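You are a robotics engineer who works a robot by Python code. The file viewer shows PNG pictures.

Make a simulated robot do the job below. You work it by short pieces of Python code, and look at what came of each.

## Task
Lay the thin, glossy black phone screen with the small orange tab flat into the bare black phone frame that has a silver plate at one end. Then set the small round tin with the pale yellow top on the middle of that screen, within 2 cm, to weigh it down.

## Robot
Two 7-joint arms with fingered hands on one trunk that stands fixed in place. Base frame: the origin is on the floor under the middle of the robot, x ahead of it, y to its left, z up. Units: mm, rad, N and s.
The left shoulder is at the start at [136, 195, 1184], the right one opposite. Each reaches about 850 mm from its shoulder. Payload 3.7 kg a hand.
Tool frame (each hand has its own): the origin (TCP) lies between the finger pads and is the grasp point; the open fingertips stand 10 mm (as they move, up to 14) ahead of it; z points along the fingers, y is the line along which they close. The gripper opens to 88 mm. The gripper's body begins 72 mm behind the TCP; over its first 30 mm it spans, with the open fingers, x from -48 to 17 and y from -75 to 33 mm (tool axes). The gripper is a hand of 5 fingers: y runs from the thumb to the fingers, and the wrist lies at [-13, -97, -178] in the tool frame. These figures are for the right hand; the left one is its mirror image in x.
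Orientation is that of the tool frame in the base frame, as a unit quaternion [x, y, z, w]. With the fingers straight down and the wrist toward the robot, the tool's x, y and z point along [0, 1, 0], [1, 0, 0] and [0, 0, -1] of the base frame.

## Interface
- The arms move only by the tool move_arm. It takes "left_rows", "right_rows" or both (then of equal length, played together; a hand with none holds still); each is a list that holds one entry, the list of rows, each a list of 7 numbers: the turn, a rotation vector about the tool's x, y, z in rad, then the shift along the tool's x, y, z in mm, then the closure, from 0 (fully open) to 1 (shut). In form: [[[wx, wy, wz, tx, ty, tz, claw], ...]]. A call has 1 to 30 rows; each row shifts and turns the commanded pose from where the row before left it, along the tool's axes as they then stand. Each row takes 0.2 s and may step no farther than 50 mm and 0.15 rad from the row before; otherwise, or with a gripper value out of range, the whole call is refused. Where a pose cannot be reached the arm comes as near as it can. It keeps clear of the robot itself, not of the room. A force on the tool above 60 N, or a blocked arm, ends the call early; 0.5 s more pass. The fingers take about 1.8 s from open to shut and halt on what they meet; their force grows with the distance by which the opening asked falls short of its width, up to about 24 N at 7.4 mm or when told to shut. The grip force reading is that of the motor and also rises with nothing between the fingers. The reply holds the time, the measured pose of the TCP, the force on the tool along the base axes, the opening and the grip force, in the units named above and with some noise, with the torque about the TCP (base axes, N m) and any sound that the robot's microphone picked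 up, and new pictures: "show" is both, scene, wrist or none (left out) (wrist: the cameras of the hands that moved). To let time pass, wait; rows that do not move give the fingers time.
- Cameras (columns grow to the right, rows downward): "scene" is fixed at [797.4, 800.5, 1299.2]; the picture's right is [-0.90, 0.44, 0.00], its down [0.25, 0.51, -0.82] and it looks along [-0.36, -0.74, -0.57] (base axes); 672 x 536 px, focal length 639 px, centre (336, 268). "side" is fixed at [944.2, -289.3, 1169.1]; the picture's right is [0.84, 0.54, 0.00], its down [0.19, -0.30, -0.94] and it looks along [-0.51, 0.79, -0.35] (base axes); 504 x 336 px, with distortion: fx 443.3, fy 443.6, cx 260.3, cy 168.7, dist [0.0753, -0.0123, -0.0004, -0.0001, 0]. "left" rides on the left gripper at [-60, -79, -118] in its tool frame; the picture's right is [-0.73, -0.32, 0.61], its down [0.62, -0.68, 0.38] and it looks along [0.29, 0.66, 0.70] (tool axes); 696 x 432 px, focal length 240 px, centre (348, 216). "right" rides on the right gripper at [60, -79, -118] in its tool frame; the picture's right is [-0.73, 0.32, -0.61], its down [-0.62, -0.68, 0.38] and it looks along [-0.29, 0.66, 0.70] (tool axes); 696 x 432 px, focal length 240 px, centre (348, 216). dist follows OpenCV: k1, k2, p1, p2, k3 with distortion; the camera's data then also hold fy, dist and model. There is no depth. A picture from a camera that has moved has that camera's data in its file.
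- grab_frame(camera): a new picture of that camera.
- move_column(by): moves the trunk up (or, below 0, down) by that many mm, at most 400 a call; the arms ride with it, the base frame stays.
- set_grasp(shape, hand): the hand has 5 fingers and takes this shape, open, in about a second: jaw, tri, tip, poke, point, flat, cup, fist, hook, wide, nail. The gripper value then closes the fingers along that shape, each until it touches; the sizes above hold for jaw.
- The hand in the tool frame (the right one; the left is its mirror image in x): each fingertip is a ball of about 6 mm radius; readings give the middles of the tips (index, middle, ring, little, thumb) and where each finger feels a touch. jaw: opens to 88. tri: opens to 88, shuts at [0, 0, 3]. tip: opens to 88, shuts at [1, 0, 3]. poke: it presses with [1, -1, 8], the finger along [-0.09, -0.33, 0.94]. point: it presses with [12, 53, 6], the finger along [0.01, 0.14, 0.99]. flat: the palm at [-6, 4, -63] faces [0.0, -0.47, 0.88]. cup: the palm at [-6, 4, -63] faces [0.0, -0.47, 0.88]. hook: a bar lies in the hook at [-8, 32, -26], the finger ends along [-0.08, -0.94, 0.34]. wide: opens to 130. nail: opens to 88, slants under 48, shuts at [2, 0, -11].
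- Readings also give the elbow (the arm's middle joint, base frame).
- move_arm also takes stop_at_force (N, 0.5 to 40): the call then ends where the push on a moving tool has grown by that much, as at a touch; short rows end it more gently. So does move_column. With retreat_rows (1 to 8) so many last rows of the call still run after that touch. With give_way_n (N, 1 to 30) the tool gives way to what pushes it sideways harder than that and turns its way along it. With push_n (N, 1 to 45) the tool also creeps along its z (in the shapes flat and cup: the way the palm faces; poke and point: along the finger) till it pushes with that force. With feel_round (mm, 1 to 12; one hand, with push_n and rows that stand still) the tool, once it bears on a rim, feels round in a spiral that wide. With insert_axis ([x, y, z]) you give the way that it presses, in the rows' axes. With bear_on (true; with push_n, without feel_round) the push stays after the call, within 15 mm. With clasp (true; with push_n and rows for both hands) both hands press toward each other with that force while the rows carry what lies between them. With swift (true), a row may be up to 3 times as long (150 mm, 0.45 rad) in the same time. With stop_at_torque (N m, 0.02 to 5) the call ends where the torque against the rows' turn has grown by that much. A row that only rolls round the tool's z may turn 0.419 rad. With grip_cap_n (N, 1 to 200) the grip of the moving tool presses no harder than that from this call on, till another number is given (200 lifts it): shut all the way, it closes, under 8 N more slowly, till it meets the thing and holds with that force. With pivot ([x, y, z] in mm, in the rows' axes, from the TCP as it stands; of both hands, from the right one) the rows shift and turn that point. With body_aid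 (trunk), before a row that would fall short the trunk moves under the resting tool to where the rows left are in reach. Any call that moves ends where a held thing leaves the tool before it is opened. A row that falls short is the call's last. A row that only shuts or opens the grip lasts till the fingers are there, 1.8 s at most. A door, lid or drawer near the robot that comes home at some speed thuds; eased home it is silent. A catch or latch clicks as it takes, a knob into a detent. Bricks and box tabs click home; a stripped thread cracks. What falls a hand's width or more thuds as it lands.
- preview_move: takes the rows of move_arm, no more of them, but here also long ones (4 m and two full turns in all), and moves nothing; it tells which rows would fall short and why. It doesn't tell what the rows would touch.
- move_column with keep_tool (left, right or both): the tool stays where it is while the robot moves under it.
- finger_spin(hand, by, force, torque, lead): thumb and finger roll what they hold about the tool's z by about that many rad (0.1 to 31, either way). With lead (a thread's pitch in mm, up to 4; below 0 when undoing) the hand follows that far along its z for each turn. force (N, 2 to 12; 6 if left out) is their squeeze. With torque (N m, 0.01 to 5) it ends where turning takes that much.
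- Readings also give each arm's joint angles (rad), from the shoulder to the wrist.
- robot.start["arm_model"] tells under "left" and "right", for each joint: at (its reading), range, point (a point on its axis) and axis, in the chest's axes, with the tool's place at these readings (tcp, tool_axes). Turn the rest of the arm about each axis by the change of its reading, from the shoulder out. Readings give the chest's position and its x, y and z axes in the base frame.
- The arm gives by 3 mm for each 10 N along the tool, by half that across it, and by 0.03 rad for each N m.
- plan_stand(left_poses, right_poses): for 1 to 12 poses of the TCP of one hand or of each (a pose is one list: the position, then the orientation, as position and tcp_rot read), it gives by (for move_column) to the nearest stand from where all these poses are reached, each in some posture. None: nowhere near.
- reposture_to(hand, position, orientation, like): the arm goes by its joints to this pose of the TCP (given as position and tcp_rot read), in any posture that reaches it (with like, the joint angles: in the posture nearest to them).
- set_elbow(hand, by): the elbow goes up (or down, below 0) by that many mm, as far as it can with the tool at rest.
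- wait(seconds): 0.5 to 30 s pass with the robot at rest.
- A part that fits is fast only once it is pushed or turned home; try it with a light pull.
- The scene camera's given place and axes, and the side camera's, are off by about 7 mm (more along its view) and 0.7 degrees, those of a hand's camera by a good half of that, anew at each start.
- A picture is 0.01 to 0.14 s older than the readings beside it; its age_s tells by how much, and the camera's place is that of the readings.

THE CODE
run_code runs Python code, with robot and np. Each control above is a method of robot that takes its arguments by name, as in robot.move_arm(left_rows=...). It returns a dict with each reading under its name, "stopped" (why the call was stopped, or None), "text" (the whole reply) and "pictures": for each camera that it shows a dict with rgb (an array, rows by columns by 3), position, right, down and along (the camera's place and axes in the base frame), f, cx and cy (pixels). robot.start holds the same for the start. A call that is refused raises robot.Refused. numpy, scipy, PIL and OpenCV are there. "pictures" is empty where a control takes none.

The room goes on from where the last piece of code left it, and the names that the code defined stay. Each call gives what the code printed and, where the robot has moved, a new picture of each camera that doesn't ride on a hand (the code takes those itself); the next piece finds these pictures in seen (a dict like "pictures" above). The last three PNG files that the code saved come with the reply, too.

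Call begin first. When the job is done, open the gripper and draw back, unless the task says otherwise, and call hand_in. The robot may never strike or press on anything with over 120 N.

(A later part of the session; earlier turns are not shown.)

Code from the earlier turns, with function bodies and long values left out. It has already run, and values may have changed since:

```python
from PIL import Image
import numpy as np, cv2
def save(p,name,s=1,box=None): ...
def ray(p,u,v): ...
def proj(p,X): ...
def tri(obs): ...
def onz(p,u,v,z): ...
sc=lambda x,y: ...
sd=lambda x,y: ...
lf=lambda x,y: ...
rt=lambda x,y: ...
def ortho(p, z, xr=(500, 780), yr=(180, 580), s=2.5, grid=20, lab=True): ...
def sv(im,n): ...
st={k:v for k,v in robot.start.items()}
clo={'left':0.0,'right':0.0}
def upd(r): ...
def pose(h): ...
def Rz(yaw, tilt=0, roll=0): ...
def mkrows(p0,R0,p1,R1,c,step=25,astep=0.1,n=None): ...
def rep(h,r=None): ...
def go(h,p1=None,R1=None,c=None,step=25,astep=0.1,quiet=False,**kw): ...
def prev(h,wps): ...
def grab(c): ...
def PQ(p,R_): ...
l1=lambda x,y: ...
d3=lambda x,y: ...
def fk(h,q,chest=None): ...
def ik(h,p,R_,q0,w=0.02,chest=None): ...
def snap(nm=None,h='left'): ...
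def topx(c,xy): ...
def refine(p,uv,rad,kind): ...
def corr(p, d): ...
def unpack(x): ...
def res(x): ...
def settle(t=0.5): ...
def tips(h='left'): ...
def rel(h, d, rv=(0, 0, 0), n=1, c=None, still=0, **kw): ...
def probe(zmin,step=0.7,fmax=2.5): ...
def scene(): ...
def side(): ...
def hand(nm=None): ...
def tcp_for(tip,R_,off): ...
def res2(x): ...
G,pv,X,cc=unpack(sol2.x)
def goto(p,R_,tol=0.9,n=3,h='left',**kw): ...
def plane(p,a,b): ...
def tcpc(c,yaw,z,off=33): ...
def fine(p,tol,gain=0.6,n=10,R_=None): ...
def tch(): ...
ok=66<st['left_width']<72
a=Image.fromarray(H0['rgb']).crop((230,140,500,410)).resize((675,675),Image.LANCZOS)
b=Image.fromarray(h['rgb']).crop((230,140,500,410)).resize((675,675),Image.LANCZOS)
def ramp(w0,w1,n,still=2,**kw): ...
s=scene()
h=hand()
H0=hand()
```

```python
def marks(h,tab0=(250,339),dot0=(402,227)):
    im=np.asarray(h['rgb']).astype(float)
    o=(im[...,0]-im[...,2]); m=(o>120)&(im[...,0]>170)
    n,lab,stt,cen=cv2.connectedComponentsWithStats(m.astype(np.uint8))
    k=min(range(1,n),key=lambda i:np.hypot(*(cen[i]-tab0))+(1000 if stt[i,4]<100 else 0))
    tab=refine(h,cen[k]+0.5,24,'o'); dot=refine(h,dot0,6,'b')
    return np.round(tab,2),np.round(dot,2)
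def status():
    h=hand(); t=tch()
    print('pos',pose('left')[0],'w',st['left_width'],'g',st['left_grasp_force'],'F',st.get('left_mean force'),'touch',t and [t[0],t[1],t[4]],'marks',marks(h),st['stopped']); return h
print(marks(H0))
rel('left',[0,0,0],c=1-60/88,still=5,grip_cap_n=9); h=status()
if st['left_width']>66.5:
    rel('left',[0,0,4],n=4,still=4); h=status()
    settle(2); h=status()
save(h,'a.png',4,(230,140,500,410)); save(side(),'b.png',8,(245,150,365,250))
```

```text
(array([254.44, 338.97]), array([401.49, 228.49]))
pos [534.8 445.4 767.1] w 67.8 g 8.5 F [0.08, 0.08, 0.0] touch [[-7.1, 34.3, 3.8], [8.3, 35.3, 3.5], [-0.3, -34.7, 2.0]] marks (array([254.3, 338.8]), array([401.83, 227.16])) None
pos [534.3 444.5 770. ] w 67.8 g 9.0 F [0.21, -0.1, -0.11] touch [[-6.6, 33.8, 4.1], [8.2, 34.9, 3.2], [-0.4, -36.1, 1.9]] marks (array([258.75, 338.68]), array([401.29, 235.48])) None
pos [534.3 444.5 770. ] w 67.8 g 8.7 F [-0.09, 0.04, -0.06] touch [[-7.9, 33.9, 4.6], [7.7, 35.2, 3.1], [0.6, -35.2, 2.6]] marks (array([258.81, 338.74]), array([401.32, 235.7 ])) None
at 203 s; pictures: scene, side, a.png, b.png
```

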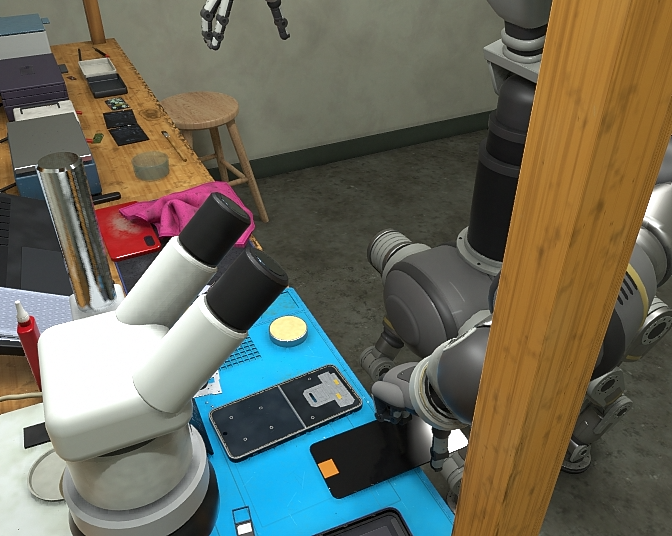

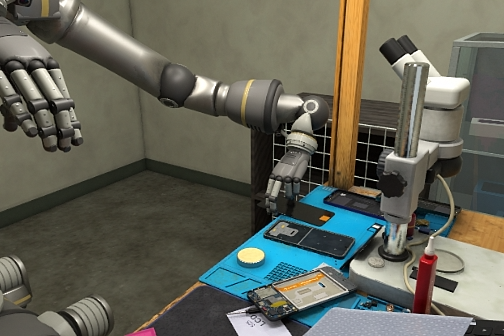

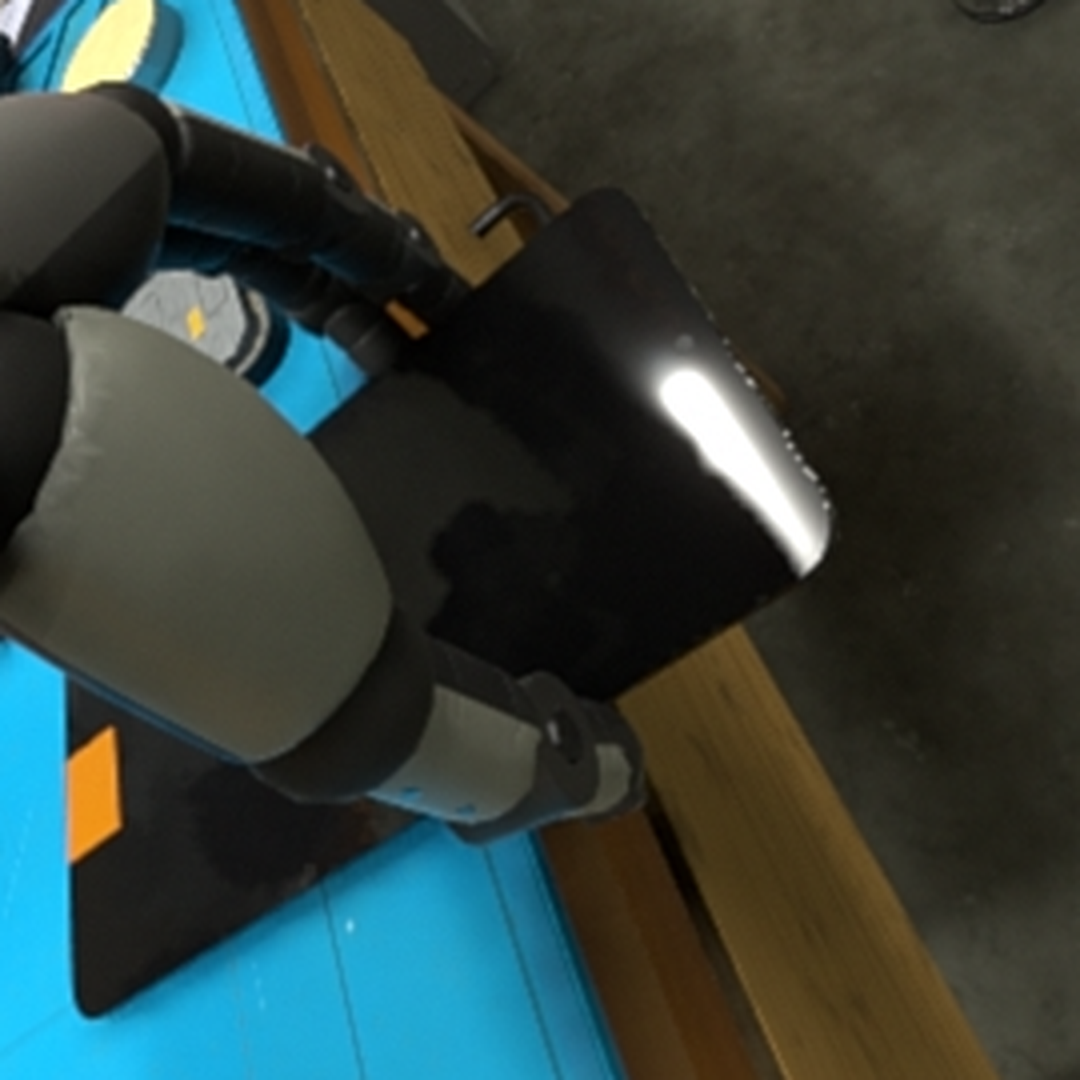

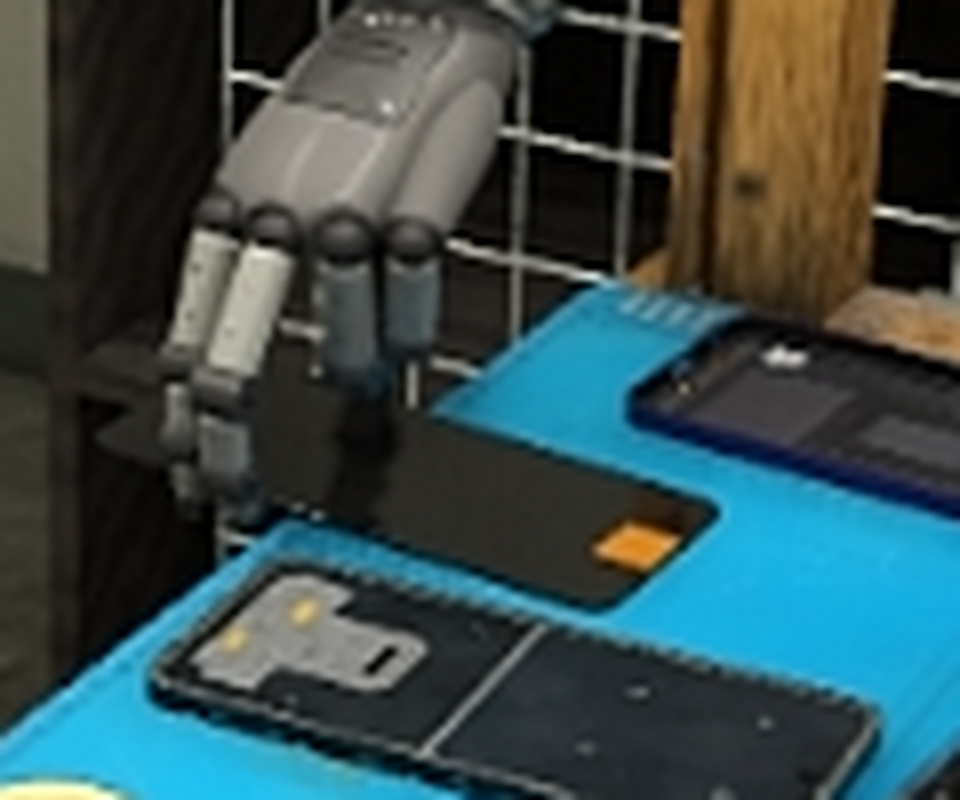

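```python
for i in range(3):
    rel('left',[0,0,4],n=3,still=4); h=status()
save(h,'a.png',4,(230,140,500,410)); save(side(),'b.png',8,(245,150,365,250)); print(st['left_fingertips'])
```

```text
pos [535.3 445.8 773.7] w 67.9 g 8.5 F [0.15, -0.19, -0.15] touch [[-7.5, 33.5, 3.6], [7.5, 34.3, 4.4], [0.1, -35.3, 2.5]] marks (array([263.43, 337.52]), array([408.76, 230.57])) None
pos [534.8 445.9 779.2] w 65.8 g 9.5 F [0.07, 0.18, -0.09] touch [[-6.7, 34.1, 3.0], [7.4, 34.9, 3.5], [0.2, -35.2, 2.6]] marks (array([268.9 , 338.52]), array([398.24, 223.84])) None
pos [533.2 444.7 781.1] w 65.7 g 8.7 F [-0.11, -0.14, -0.34] touch [[-7.5, 33.7, 1.4], [7.0, 34.8, 3.7], [-0.2, -35.0, 2.1]] marks (array([272.77, 337.97]), array([396.67, 223.39])) None
[[-6.5, 37.5, 2.3], [7.5, 39.5, 4.2], [21.5, -2.6, -54.5], [32.1, -4.9, -59.9], [-0.2, -38.4, 2.7]]
at 208 s; pictures: scene, side, a.png, b.png
```

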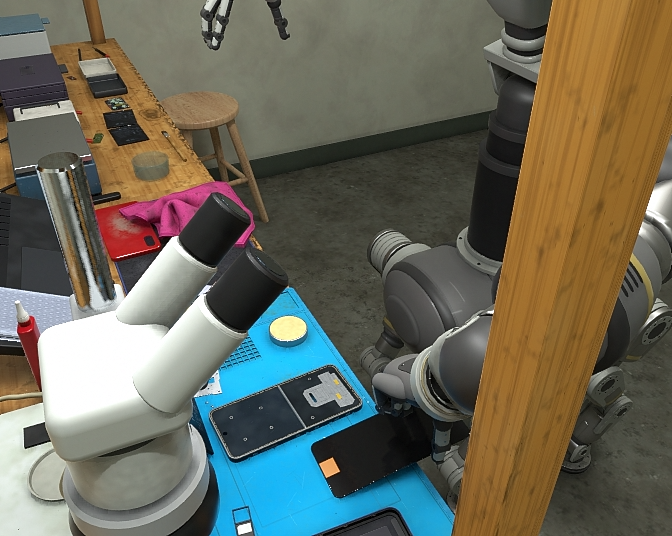

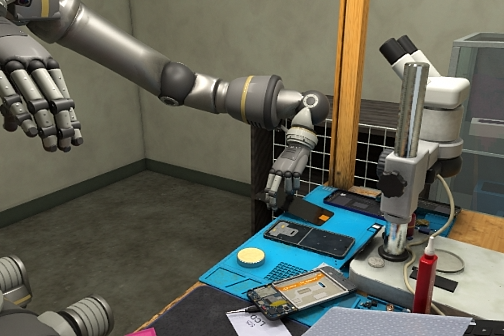

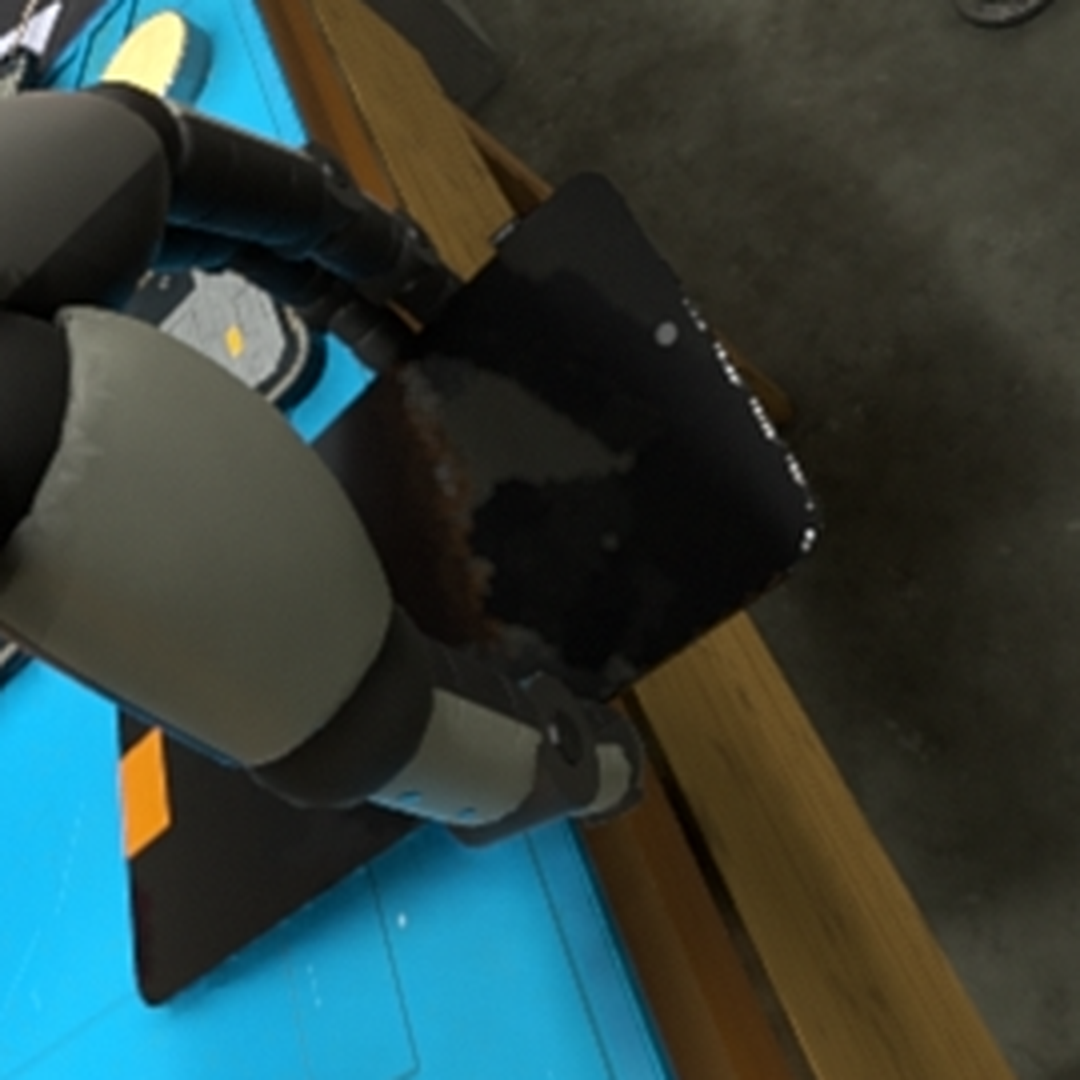

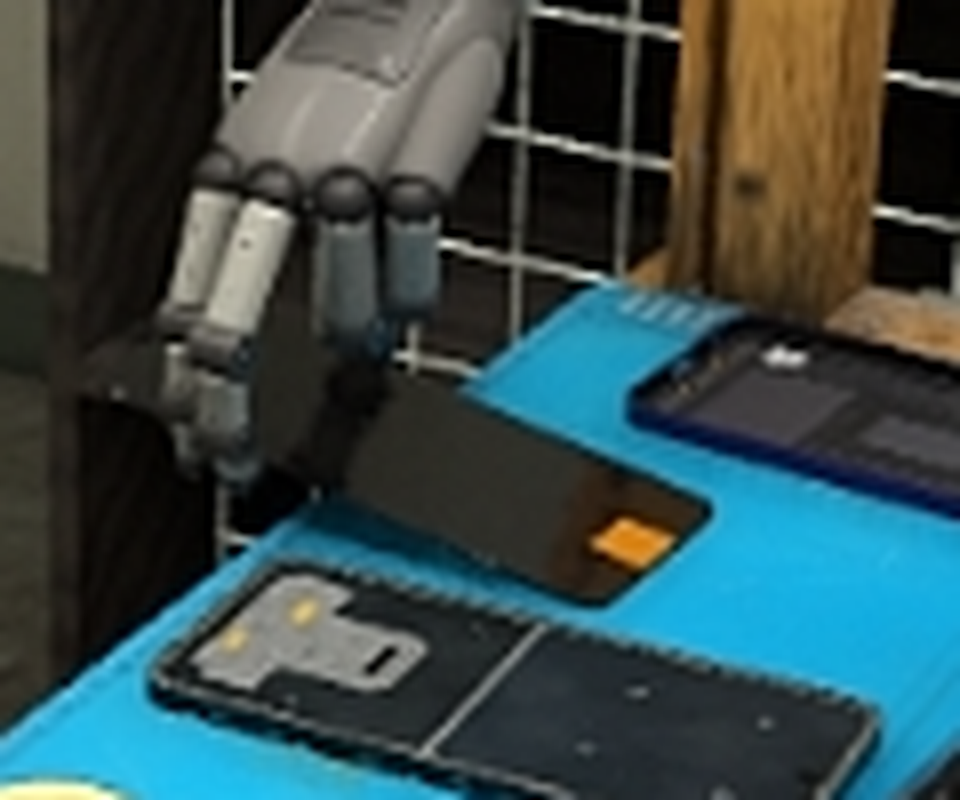

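```python
def marks(h,tab0=(270,339)):
    im=np.asarray(h['rgb']).astype(float)
    o=(im[...,0]-im[...,2]); m=(o>120)&(im[...,0]>170)&(im[...,1]<0.8*im[...,0])
    n,lab,stt,cen=cv2.connectedComponentsWithStats(m.astype(np.uint8))
    if n<2: return None
    k=min(range(1,n),key=lambda i:np.hypot(*(cen[i]-tab0))+(1000 if stt[i,4]<60 else 0))
    return np.round(cen[k]+0.5,2),stt[k,4]
h=status()
rel('left',[20,0,1],n=8,still=2); h=status()
if st['left_width']>63 and st['left_grasp_force']>6:
    rel('left',[22,-2,0],n=8,still=2); h=status()
save(h,'a.png',4,(230,140,500,410)); save(side(),'b.png',8,(255,150,375,250)); print(st['left_fingertips'])
```

```text
pos [533.2 444.7 781.1] w 65.7 g 8.7 F [-0.11, -0.14, -0.34] touch [[-7.5, 33.7, 1.4], [7.0, 34.8, 3.7], [-0.2, -35.0, 2.1]] marks (array([266.26, 338.12]), np.int32(240)) None
pos [555.6 443.8 782.9] w 67.5 g 9.3 F [0.02, -0.07, -0.03] touch [[-7.1, 33.8, 2.0], [7.4, 34.6, 2.9], [-1.0, -35.5, 2.4]] marks (array([267.22, 339.41]), np.int32(238)) None
pos [577.4 443.6 783.2] w 67.1 g 9.0 F [-0.28, -0.15, -0.83] touch [[-7.0, 33.6, 1.9], [8.6, 35.5, 2.7], [-0.5, -36.0, 2.3]] marks (array([267.03, 338.16]), np.int32(237)) None
[[-7.0, 38.5, 3.9], [6.7, 39.1, 3.0], [21.5, -2.6, -54.5], [32.1, -4.9, -59.9], [0.4, -40.3, 3.6]]
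at 212 s; pictures: scene, side, a.png, b.png
```

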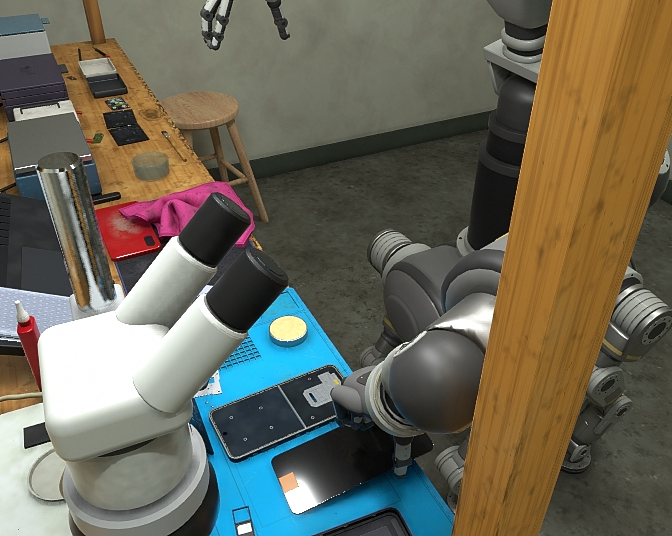

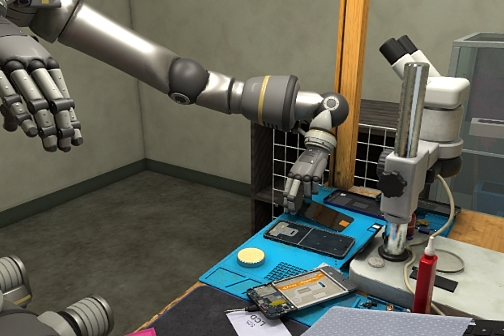

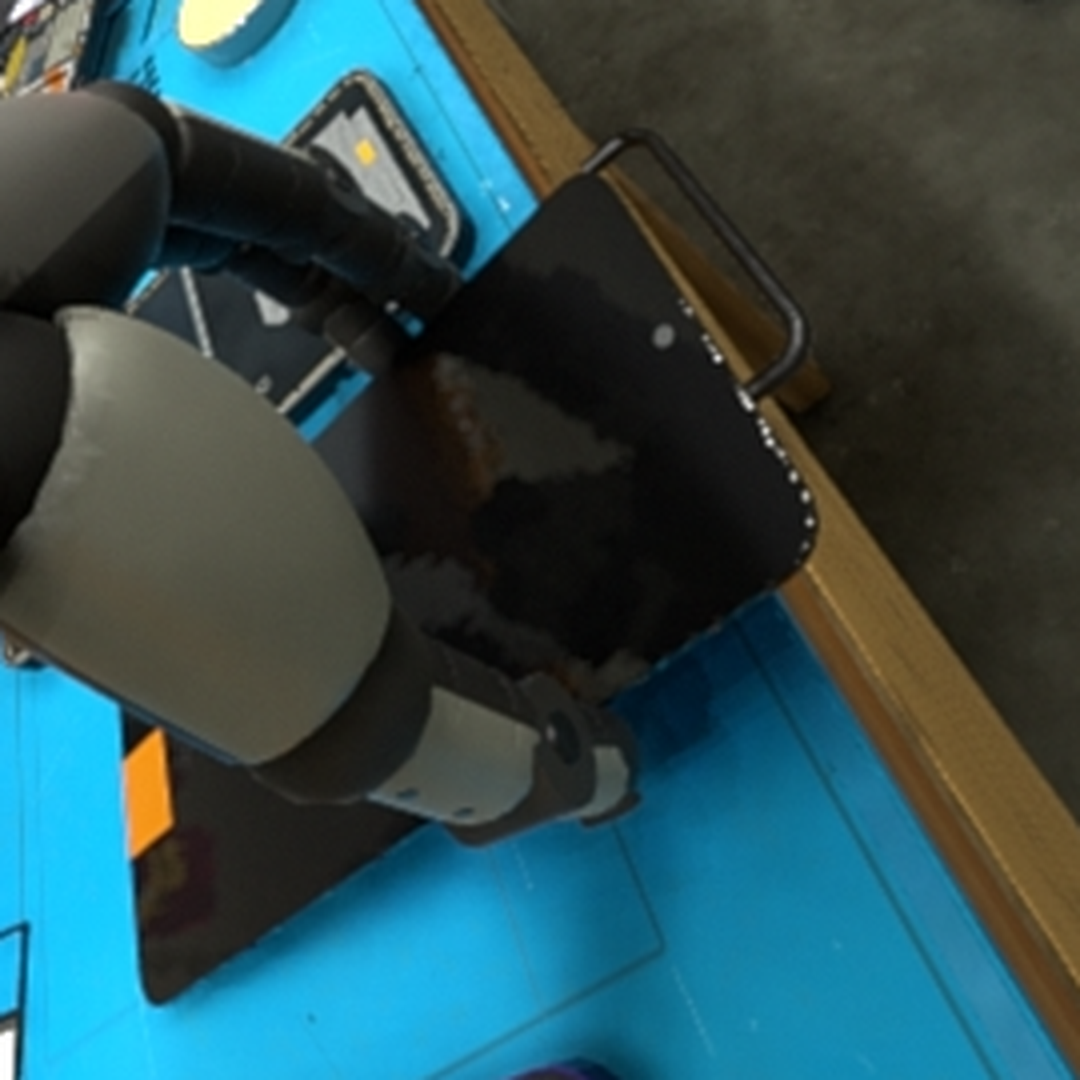

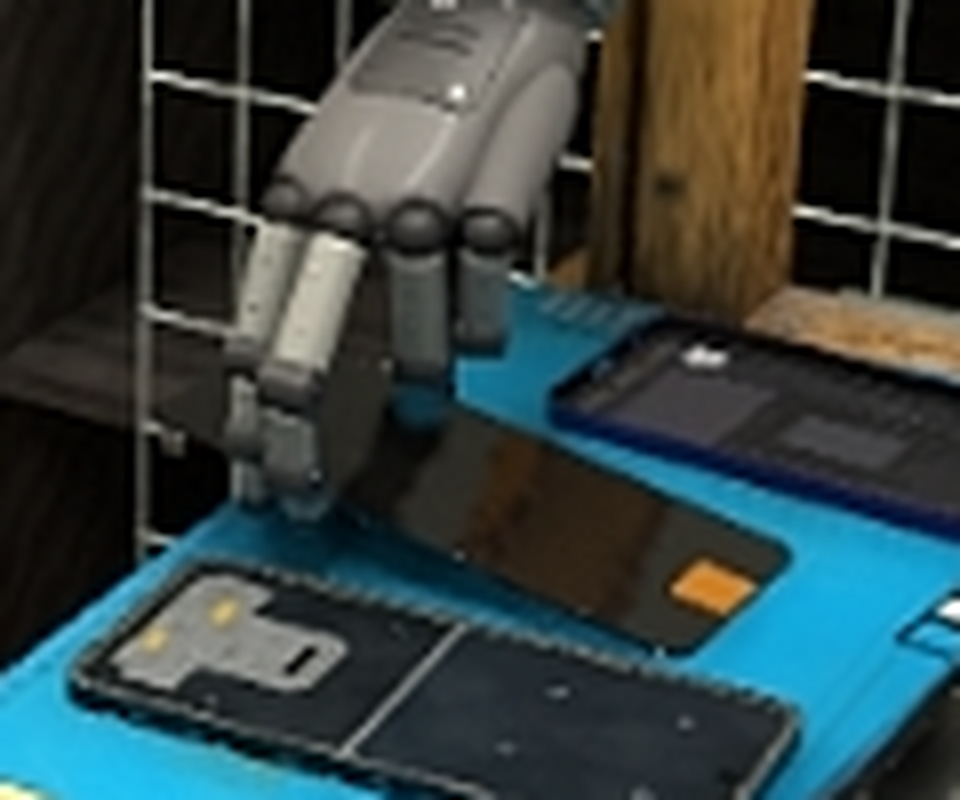

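```python
for i in range(3):
    rel('left',[0,0,3],n=3,still=3); h=status()
    if st['left_grasp_force']<6: break
save(h,'a.png',4,(230,140,500,410)); save(side(),'b.png',8,(255,150,375,250)); print(st['left_fingertips'])
```

```text
pos [577.3 444.  786.6] w 67.0 g 9.3 F [0.02, 0.09, -0.26] touch [[-7.2, 34.4, 1.2], [8.0, 34.7, 3.7], [-0.9, -35.4, 1.8]] marks (array([271.31, 340.3 ]), np.int32(232)) None
pos [577.  441.9 789.1] w 65.7 g 9.4 F [-0.05, -0.06, -0.11] touch [[-6.4, 34.8, 1.0], [6.6, 35.3, 3.6], [0.1, -35.0, 1.9]] marks (array([274.07, 338.09]), np.int32(196)) None
pos [577.6 442.9 792.2] w 68.1 g 9.4 F [0.71, -0.01, -0.23] touch [[-6.5, 35.1, 0.8], [8.2, 34.7, 3.2], [-0.2, -35.6, 1.9]] marks (array([276.96, 338.41]), np.int32(201)) None
[[-7.4, 38.3, 3.9], [6.9, 38.6, 3.2], [21.5, -2.6, -54.5], [32.1, -4.9, -59.9], [-0.2, -38.9, 3.0]]
at 216 s; pictures: scene, side, a.png, b.png
```

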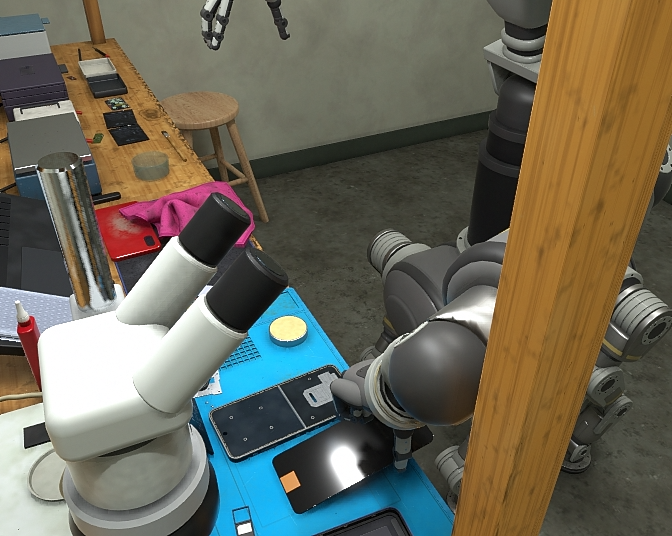

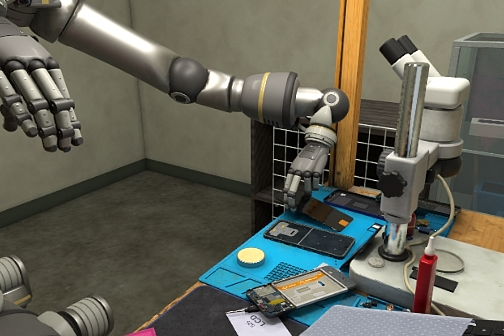

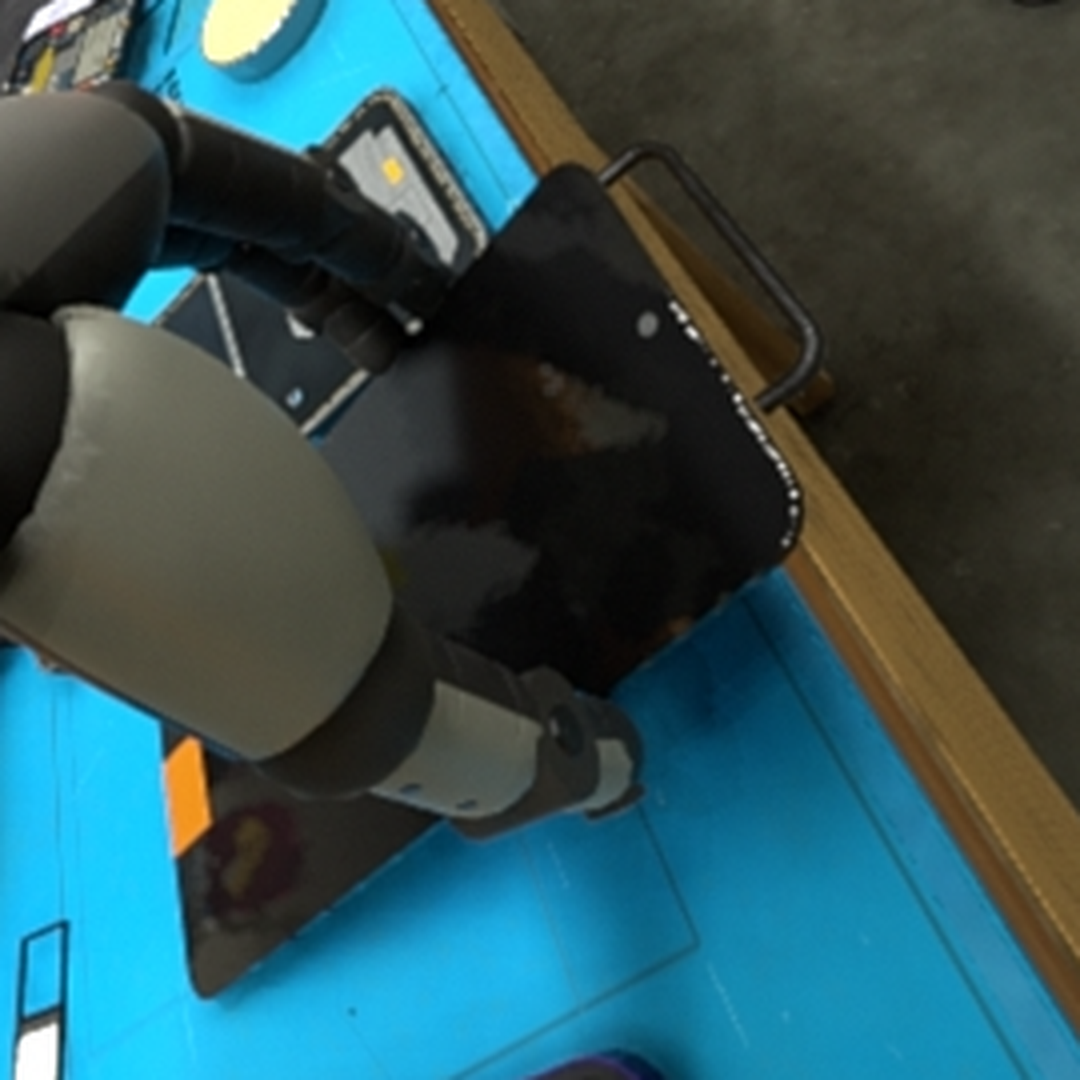

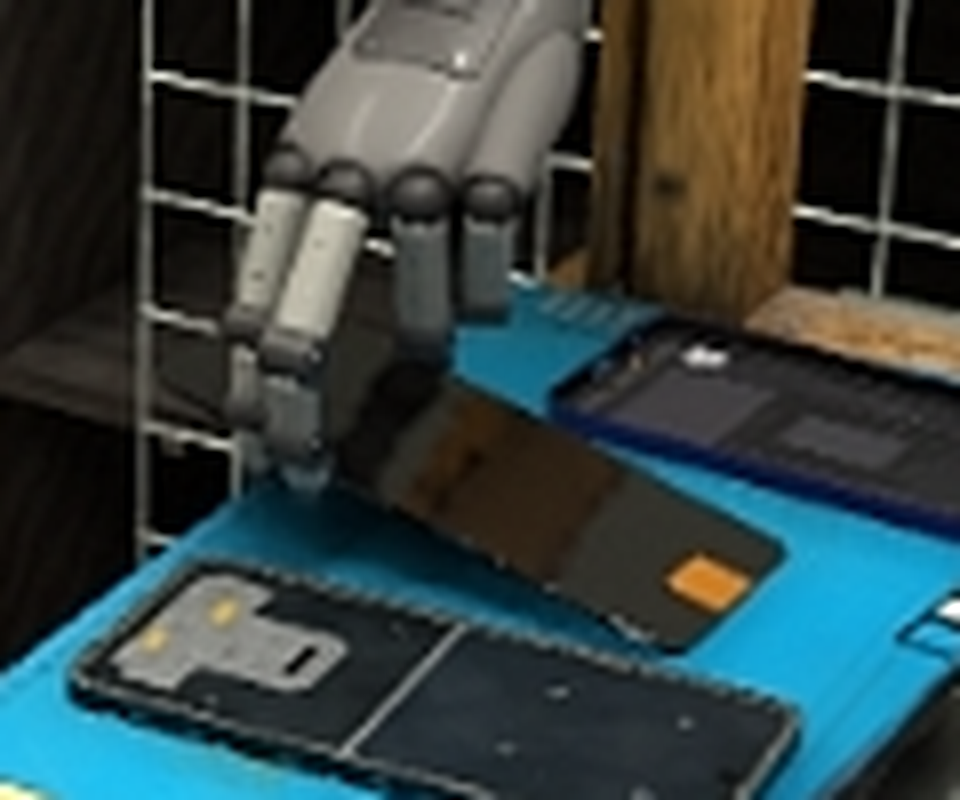

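```python
settle(4); print(st['text'][:420]); h=status()
rel('left',[0,0,-5],n=4,still=2); h=status()
sv(ortho(cc['V2'],764,(560,720),(430,540),6,10),'a.png')
# plan: yaw psi, tab end centre T
LT=106
def wp(k):
    a=np.radians(90*k); d=np.array([np.cos(a),np.sin(a)])   # grip -> tab end
    ymaxc=np.interp(k,[0,0.3,1],[478,492,495])
    Ty=ymaxc-34.5*np.cos(a)
    Tx=np.interp(k,[0,0.5,1],[683,664,636])
    return np.array([Tx,Ty])-LT*d,np.array([Tx,Ty]),-90+90*k
for k in np.linspace(0,1,7): g,T_,y=wp(k); print(round(k,2),g.round(0),T_.round(0),y)
prev('left',[([*wp(k)[0],787],Rz(wp(k)[2])) for k in np.linspace(0.125,1,8)])
```

```text
time: 220.2
left_position: [577.7, 442.9, 792.2]
left_tcp_rot: [1.0, -0.003, 0.0, 0.001]
left_ft_force: [0.2, 0.0, -0.5]
left_mean force: [0.02, 0.13, -0.31]
left_wrist_torque: [-0.02, 0.01, 0.01]
left_width: 68.2
left_grasp_force: 9.0
left_shape: tri
left_fingertips: [[-6.4, 38.1, 4.0], [6.4, 39.2, 3.5], [21.5, -2.6, -54.5], [32.1, -4.9, -59.9], [-0.2, -38.9, 3.0]]
left_touch: [[-7.0, 35.2, 0.4], [7.5, 35.2, 3.7], -
pos [577.7 442.9 792.2] w 68.2 g 9.0 F [0.02, 0.13, -0.31] touch [[-7.0, 35.2, 0.4], [7.5, 35.2, 3.7], [-0.4, -35.3, 2.1]] marks (array([276.86, 337.51]), np.int32(190)) None
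pos [577.  442.9 786.7] w 67.8 g 9.0 F [0.2, -0.19, -0.36] touch [[-7.4, 35.0, 2.0], [7.3, 35.2, 4.0], [-0.1, -35.8, 1.7]] marks (array([272.81, 339.36]), np.int32(217)) None
0.0 [577. 444.] [683. 444.] -90.0
0.17 [574. 425.] [677. 452.] -75.0
0.33 [579. 409.] [670. 462.] -60.0
0.5 [589. 394.] [664. 468.] -45.0
0.67 [602. 385.] [655. 476.] -30.0
0.83 [618. 383.] [645. 485.] -15.0
1.0 [636. 389.] [636. 495.] 0.0
every row is in reach
left fingertips at the last pose, as now bent (base frame): [[674.0, 382.0, 783.0], [675.0, 396.0, 783.0], [633.0, 410.0, 842.0], [631.0, 420.0, 846.0], [597.0, 389.0, 784.0]]
at 222 s; pictures: scene, side, a.png
```

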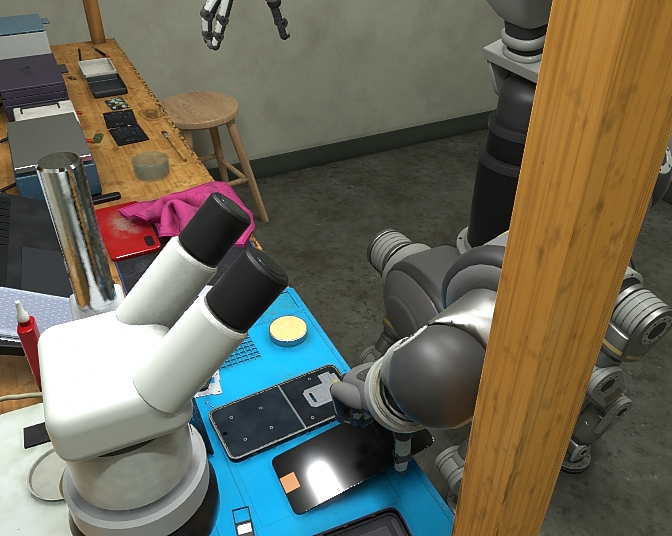

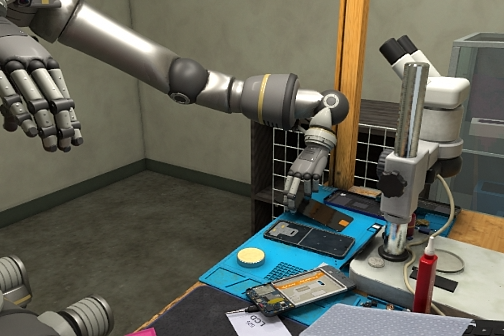

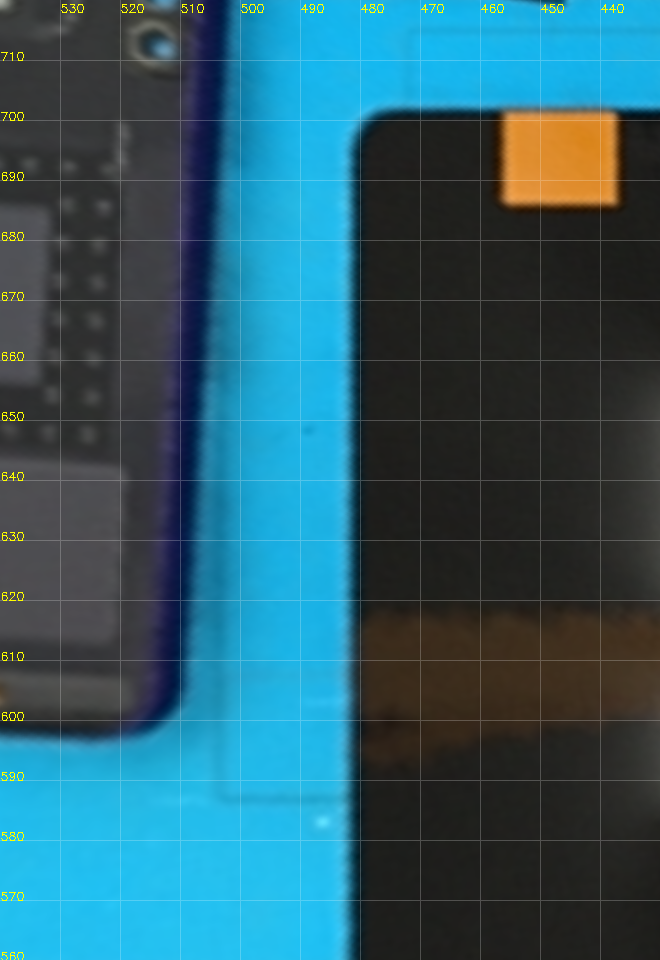

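```python
def follow(wps,step=4,astep=0.04,still=2,h='left',**kw):
    p0,R0=pose(h);rows=[]
    for p1,R1 in wps:
        rows+=mkrows(p0,R0,p1,R1,clo[h],step,astep);p0,R0=np.array(p1,float),R1
    rows+=[[0,0,0,0,0,0,clo[h]]]*still
    for i in range(0,len(rows),30):
        r=upd(robot.move_arm(**{h+'_rows':[rows[i:i+30]]},**kw))
        if r['stopped']: print('STOP',r['stopped']); break
    return r
follow([([*wp(k)[0],787],Rz(wp(k)[2])) for k in (1/12,2/12,3/12)],step=5,astep=0.05); h=status()
if st['left_grasp_force']>6:
    follow([([*wp(k)[0],787],Rz(wp(k)[2])) for k in (4/12,5/12,6/12)],step=5,astep=0.05); h=status()
save(h,'a.png',2); sv(ortho(scene(),765.5,(520,740),(310,530),4,10),'b.png')
```

```text
pos [575.7 417.1 787.5] w 67.5 g 8.8 F [0.24, 0.15, -0.56] touch [[-7.3, 34.8, 2.4], [7.2, 34.8, 3.7], [0.4, -34.8, 2.3]] marks (array([272.75, 338.33]), np.int32(212)) None
pos [588.4 394.2 786.5] w 65.7 g 8.8 F [0.3, 0.03, -0.58] touch [[-7.8, 34.5, 1.0], [7.9, 35.1, 4.6], [-0.4, -34.7, 1.5]] marks (array([272.27, 339.01]), np.int32(213)) None
at 227 s; pictures: scene, side, a.png, b.png
```

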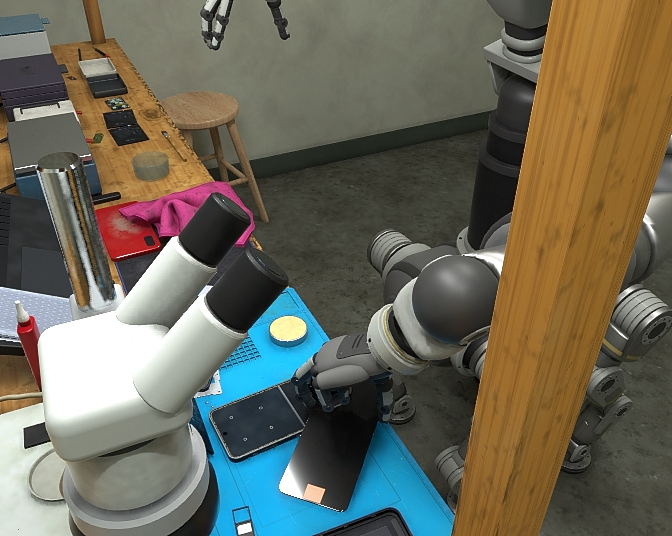

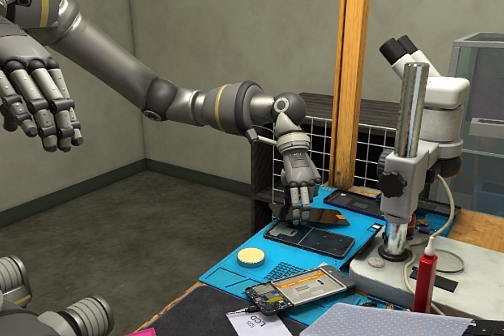

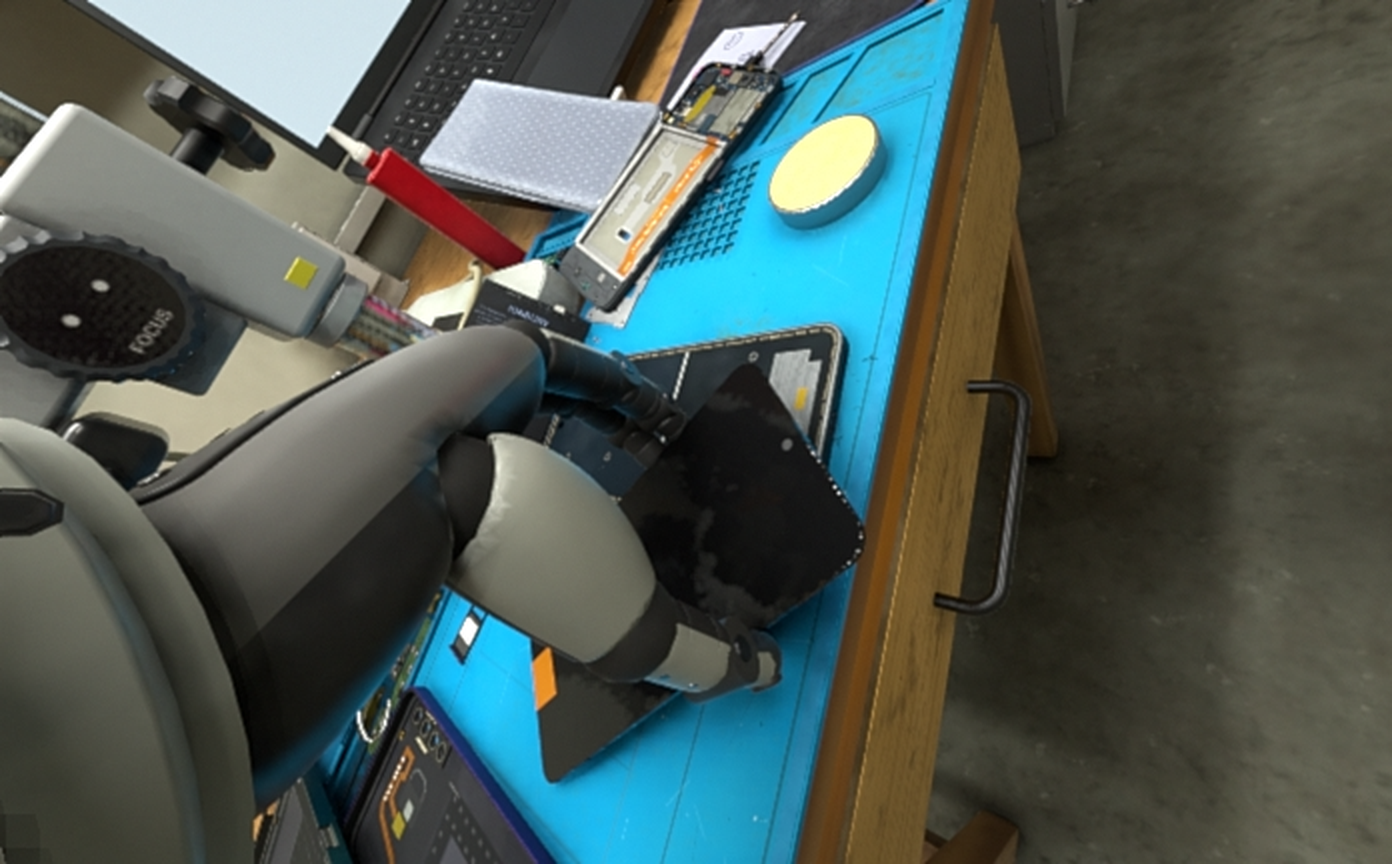

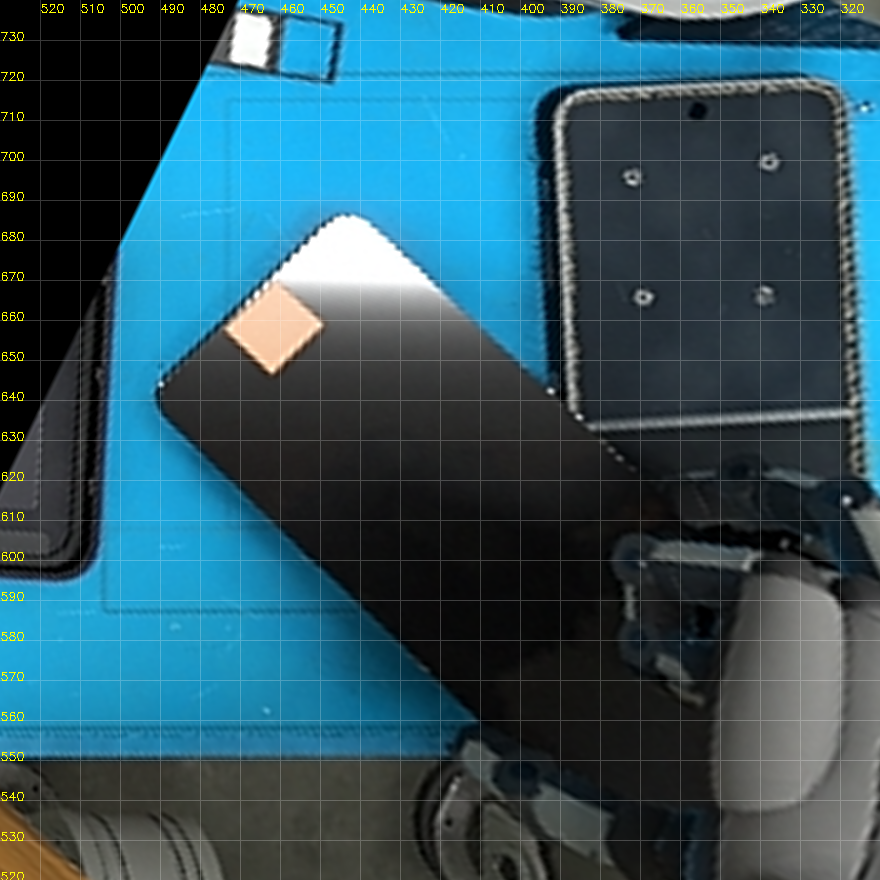

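```python
def wp2(yaw):
    a=np.radians(yaw+90); d=np.array([np.cos(a),np.sin(a)])
    k=(yaw+45)/48
    T_=np.array([664+k*(636-664),np.interp(k,[0,0.5,1],[468,477,485])])
    return [*(T_-LT*d),786.5],Rz(yaw)
follow([wp2(y) for y in(-37,-29,-21)],step=5,astep=0.05); h=status()
if st['left_grasp_force']>6:
    follow([wp2(y) for y in(-13,-5,3)],step=5,astep=0.05); h=status()
save(h,'a.png',2); sv(ortho(scene(),765.5,(520,740),(310,530),4,10),'b.png')
```

```text
pos [613.6 377.1 787.8] w 65.6 g 9.4 F [0.24, -0.06, -0.1] touch [[-7.1, 34.5, 0.8], [7.3, 34.8, 4.1], [0.5, -34.9, 1.7]] marks (array([272.04, 338.92]), np.int32(204)) None
pos [640.8 379.5 785.2] w 67.8 g 9.2 F [0.26, -0.19, -0.29] touch [[-7.0, 35.6, 0.6], [7.7, 35.3, 3.4], [0.5, -35.3, 1.9]] marks (array([270.13, 338.79]), np.int32(221)) None
at 231 s; pictures: scene, side, a.png, b.png
```

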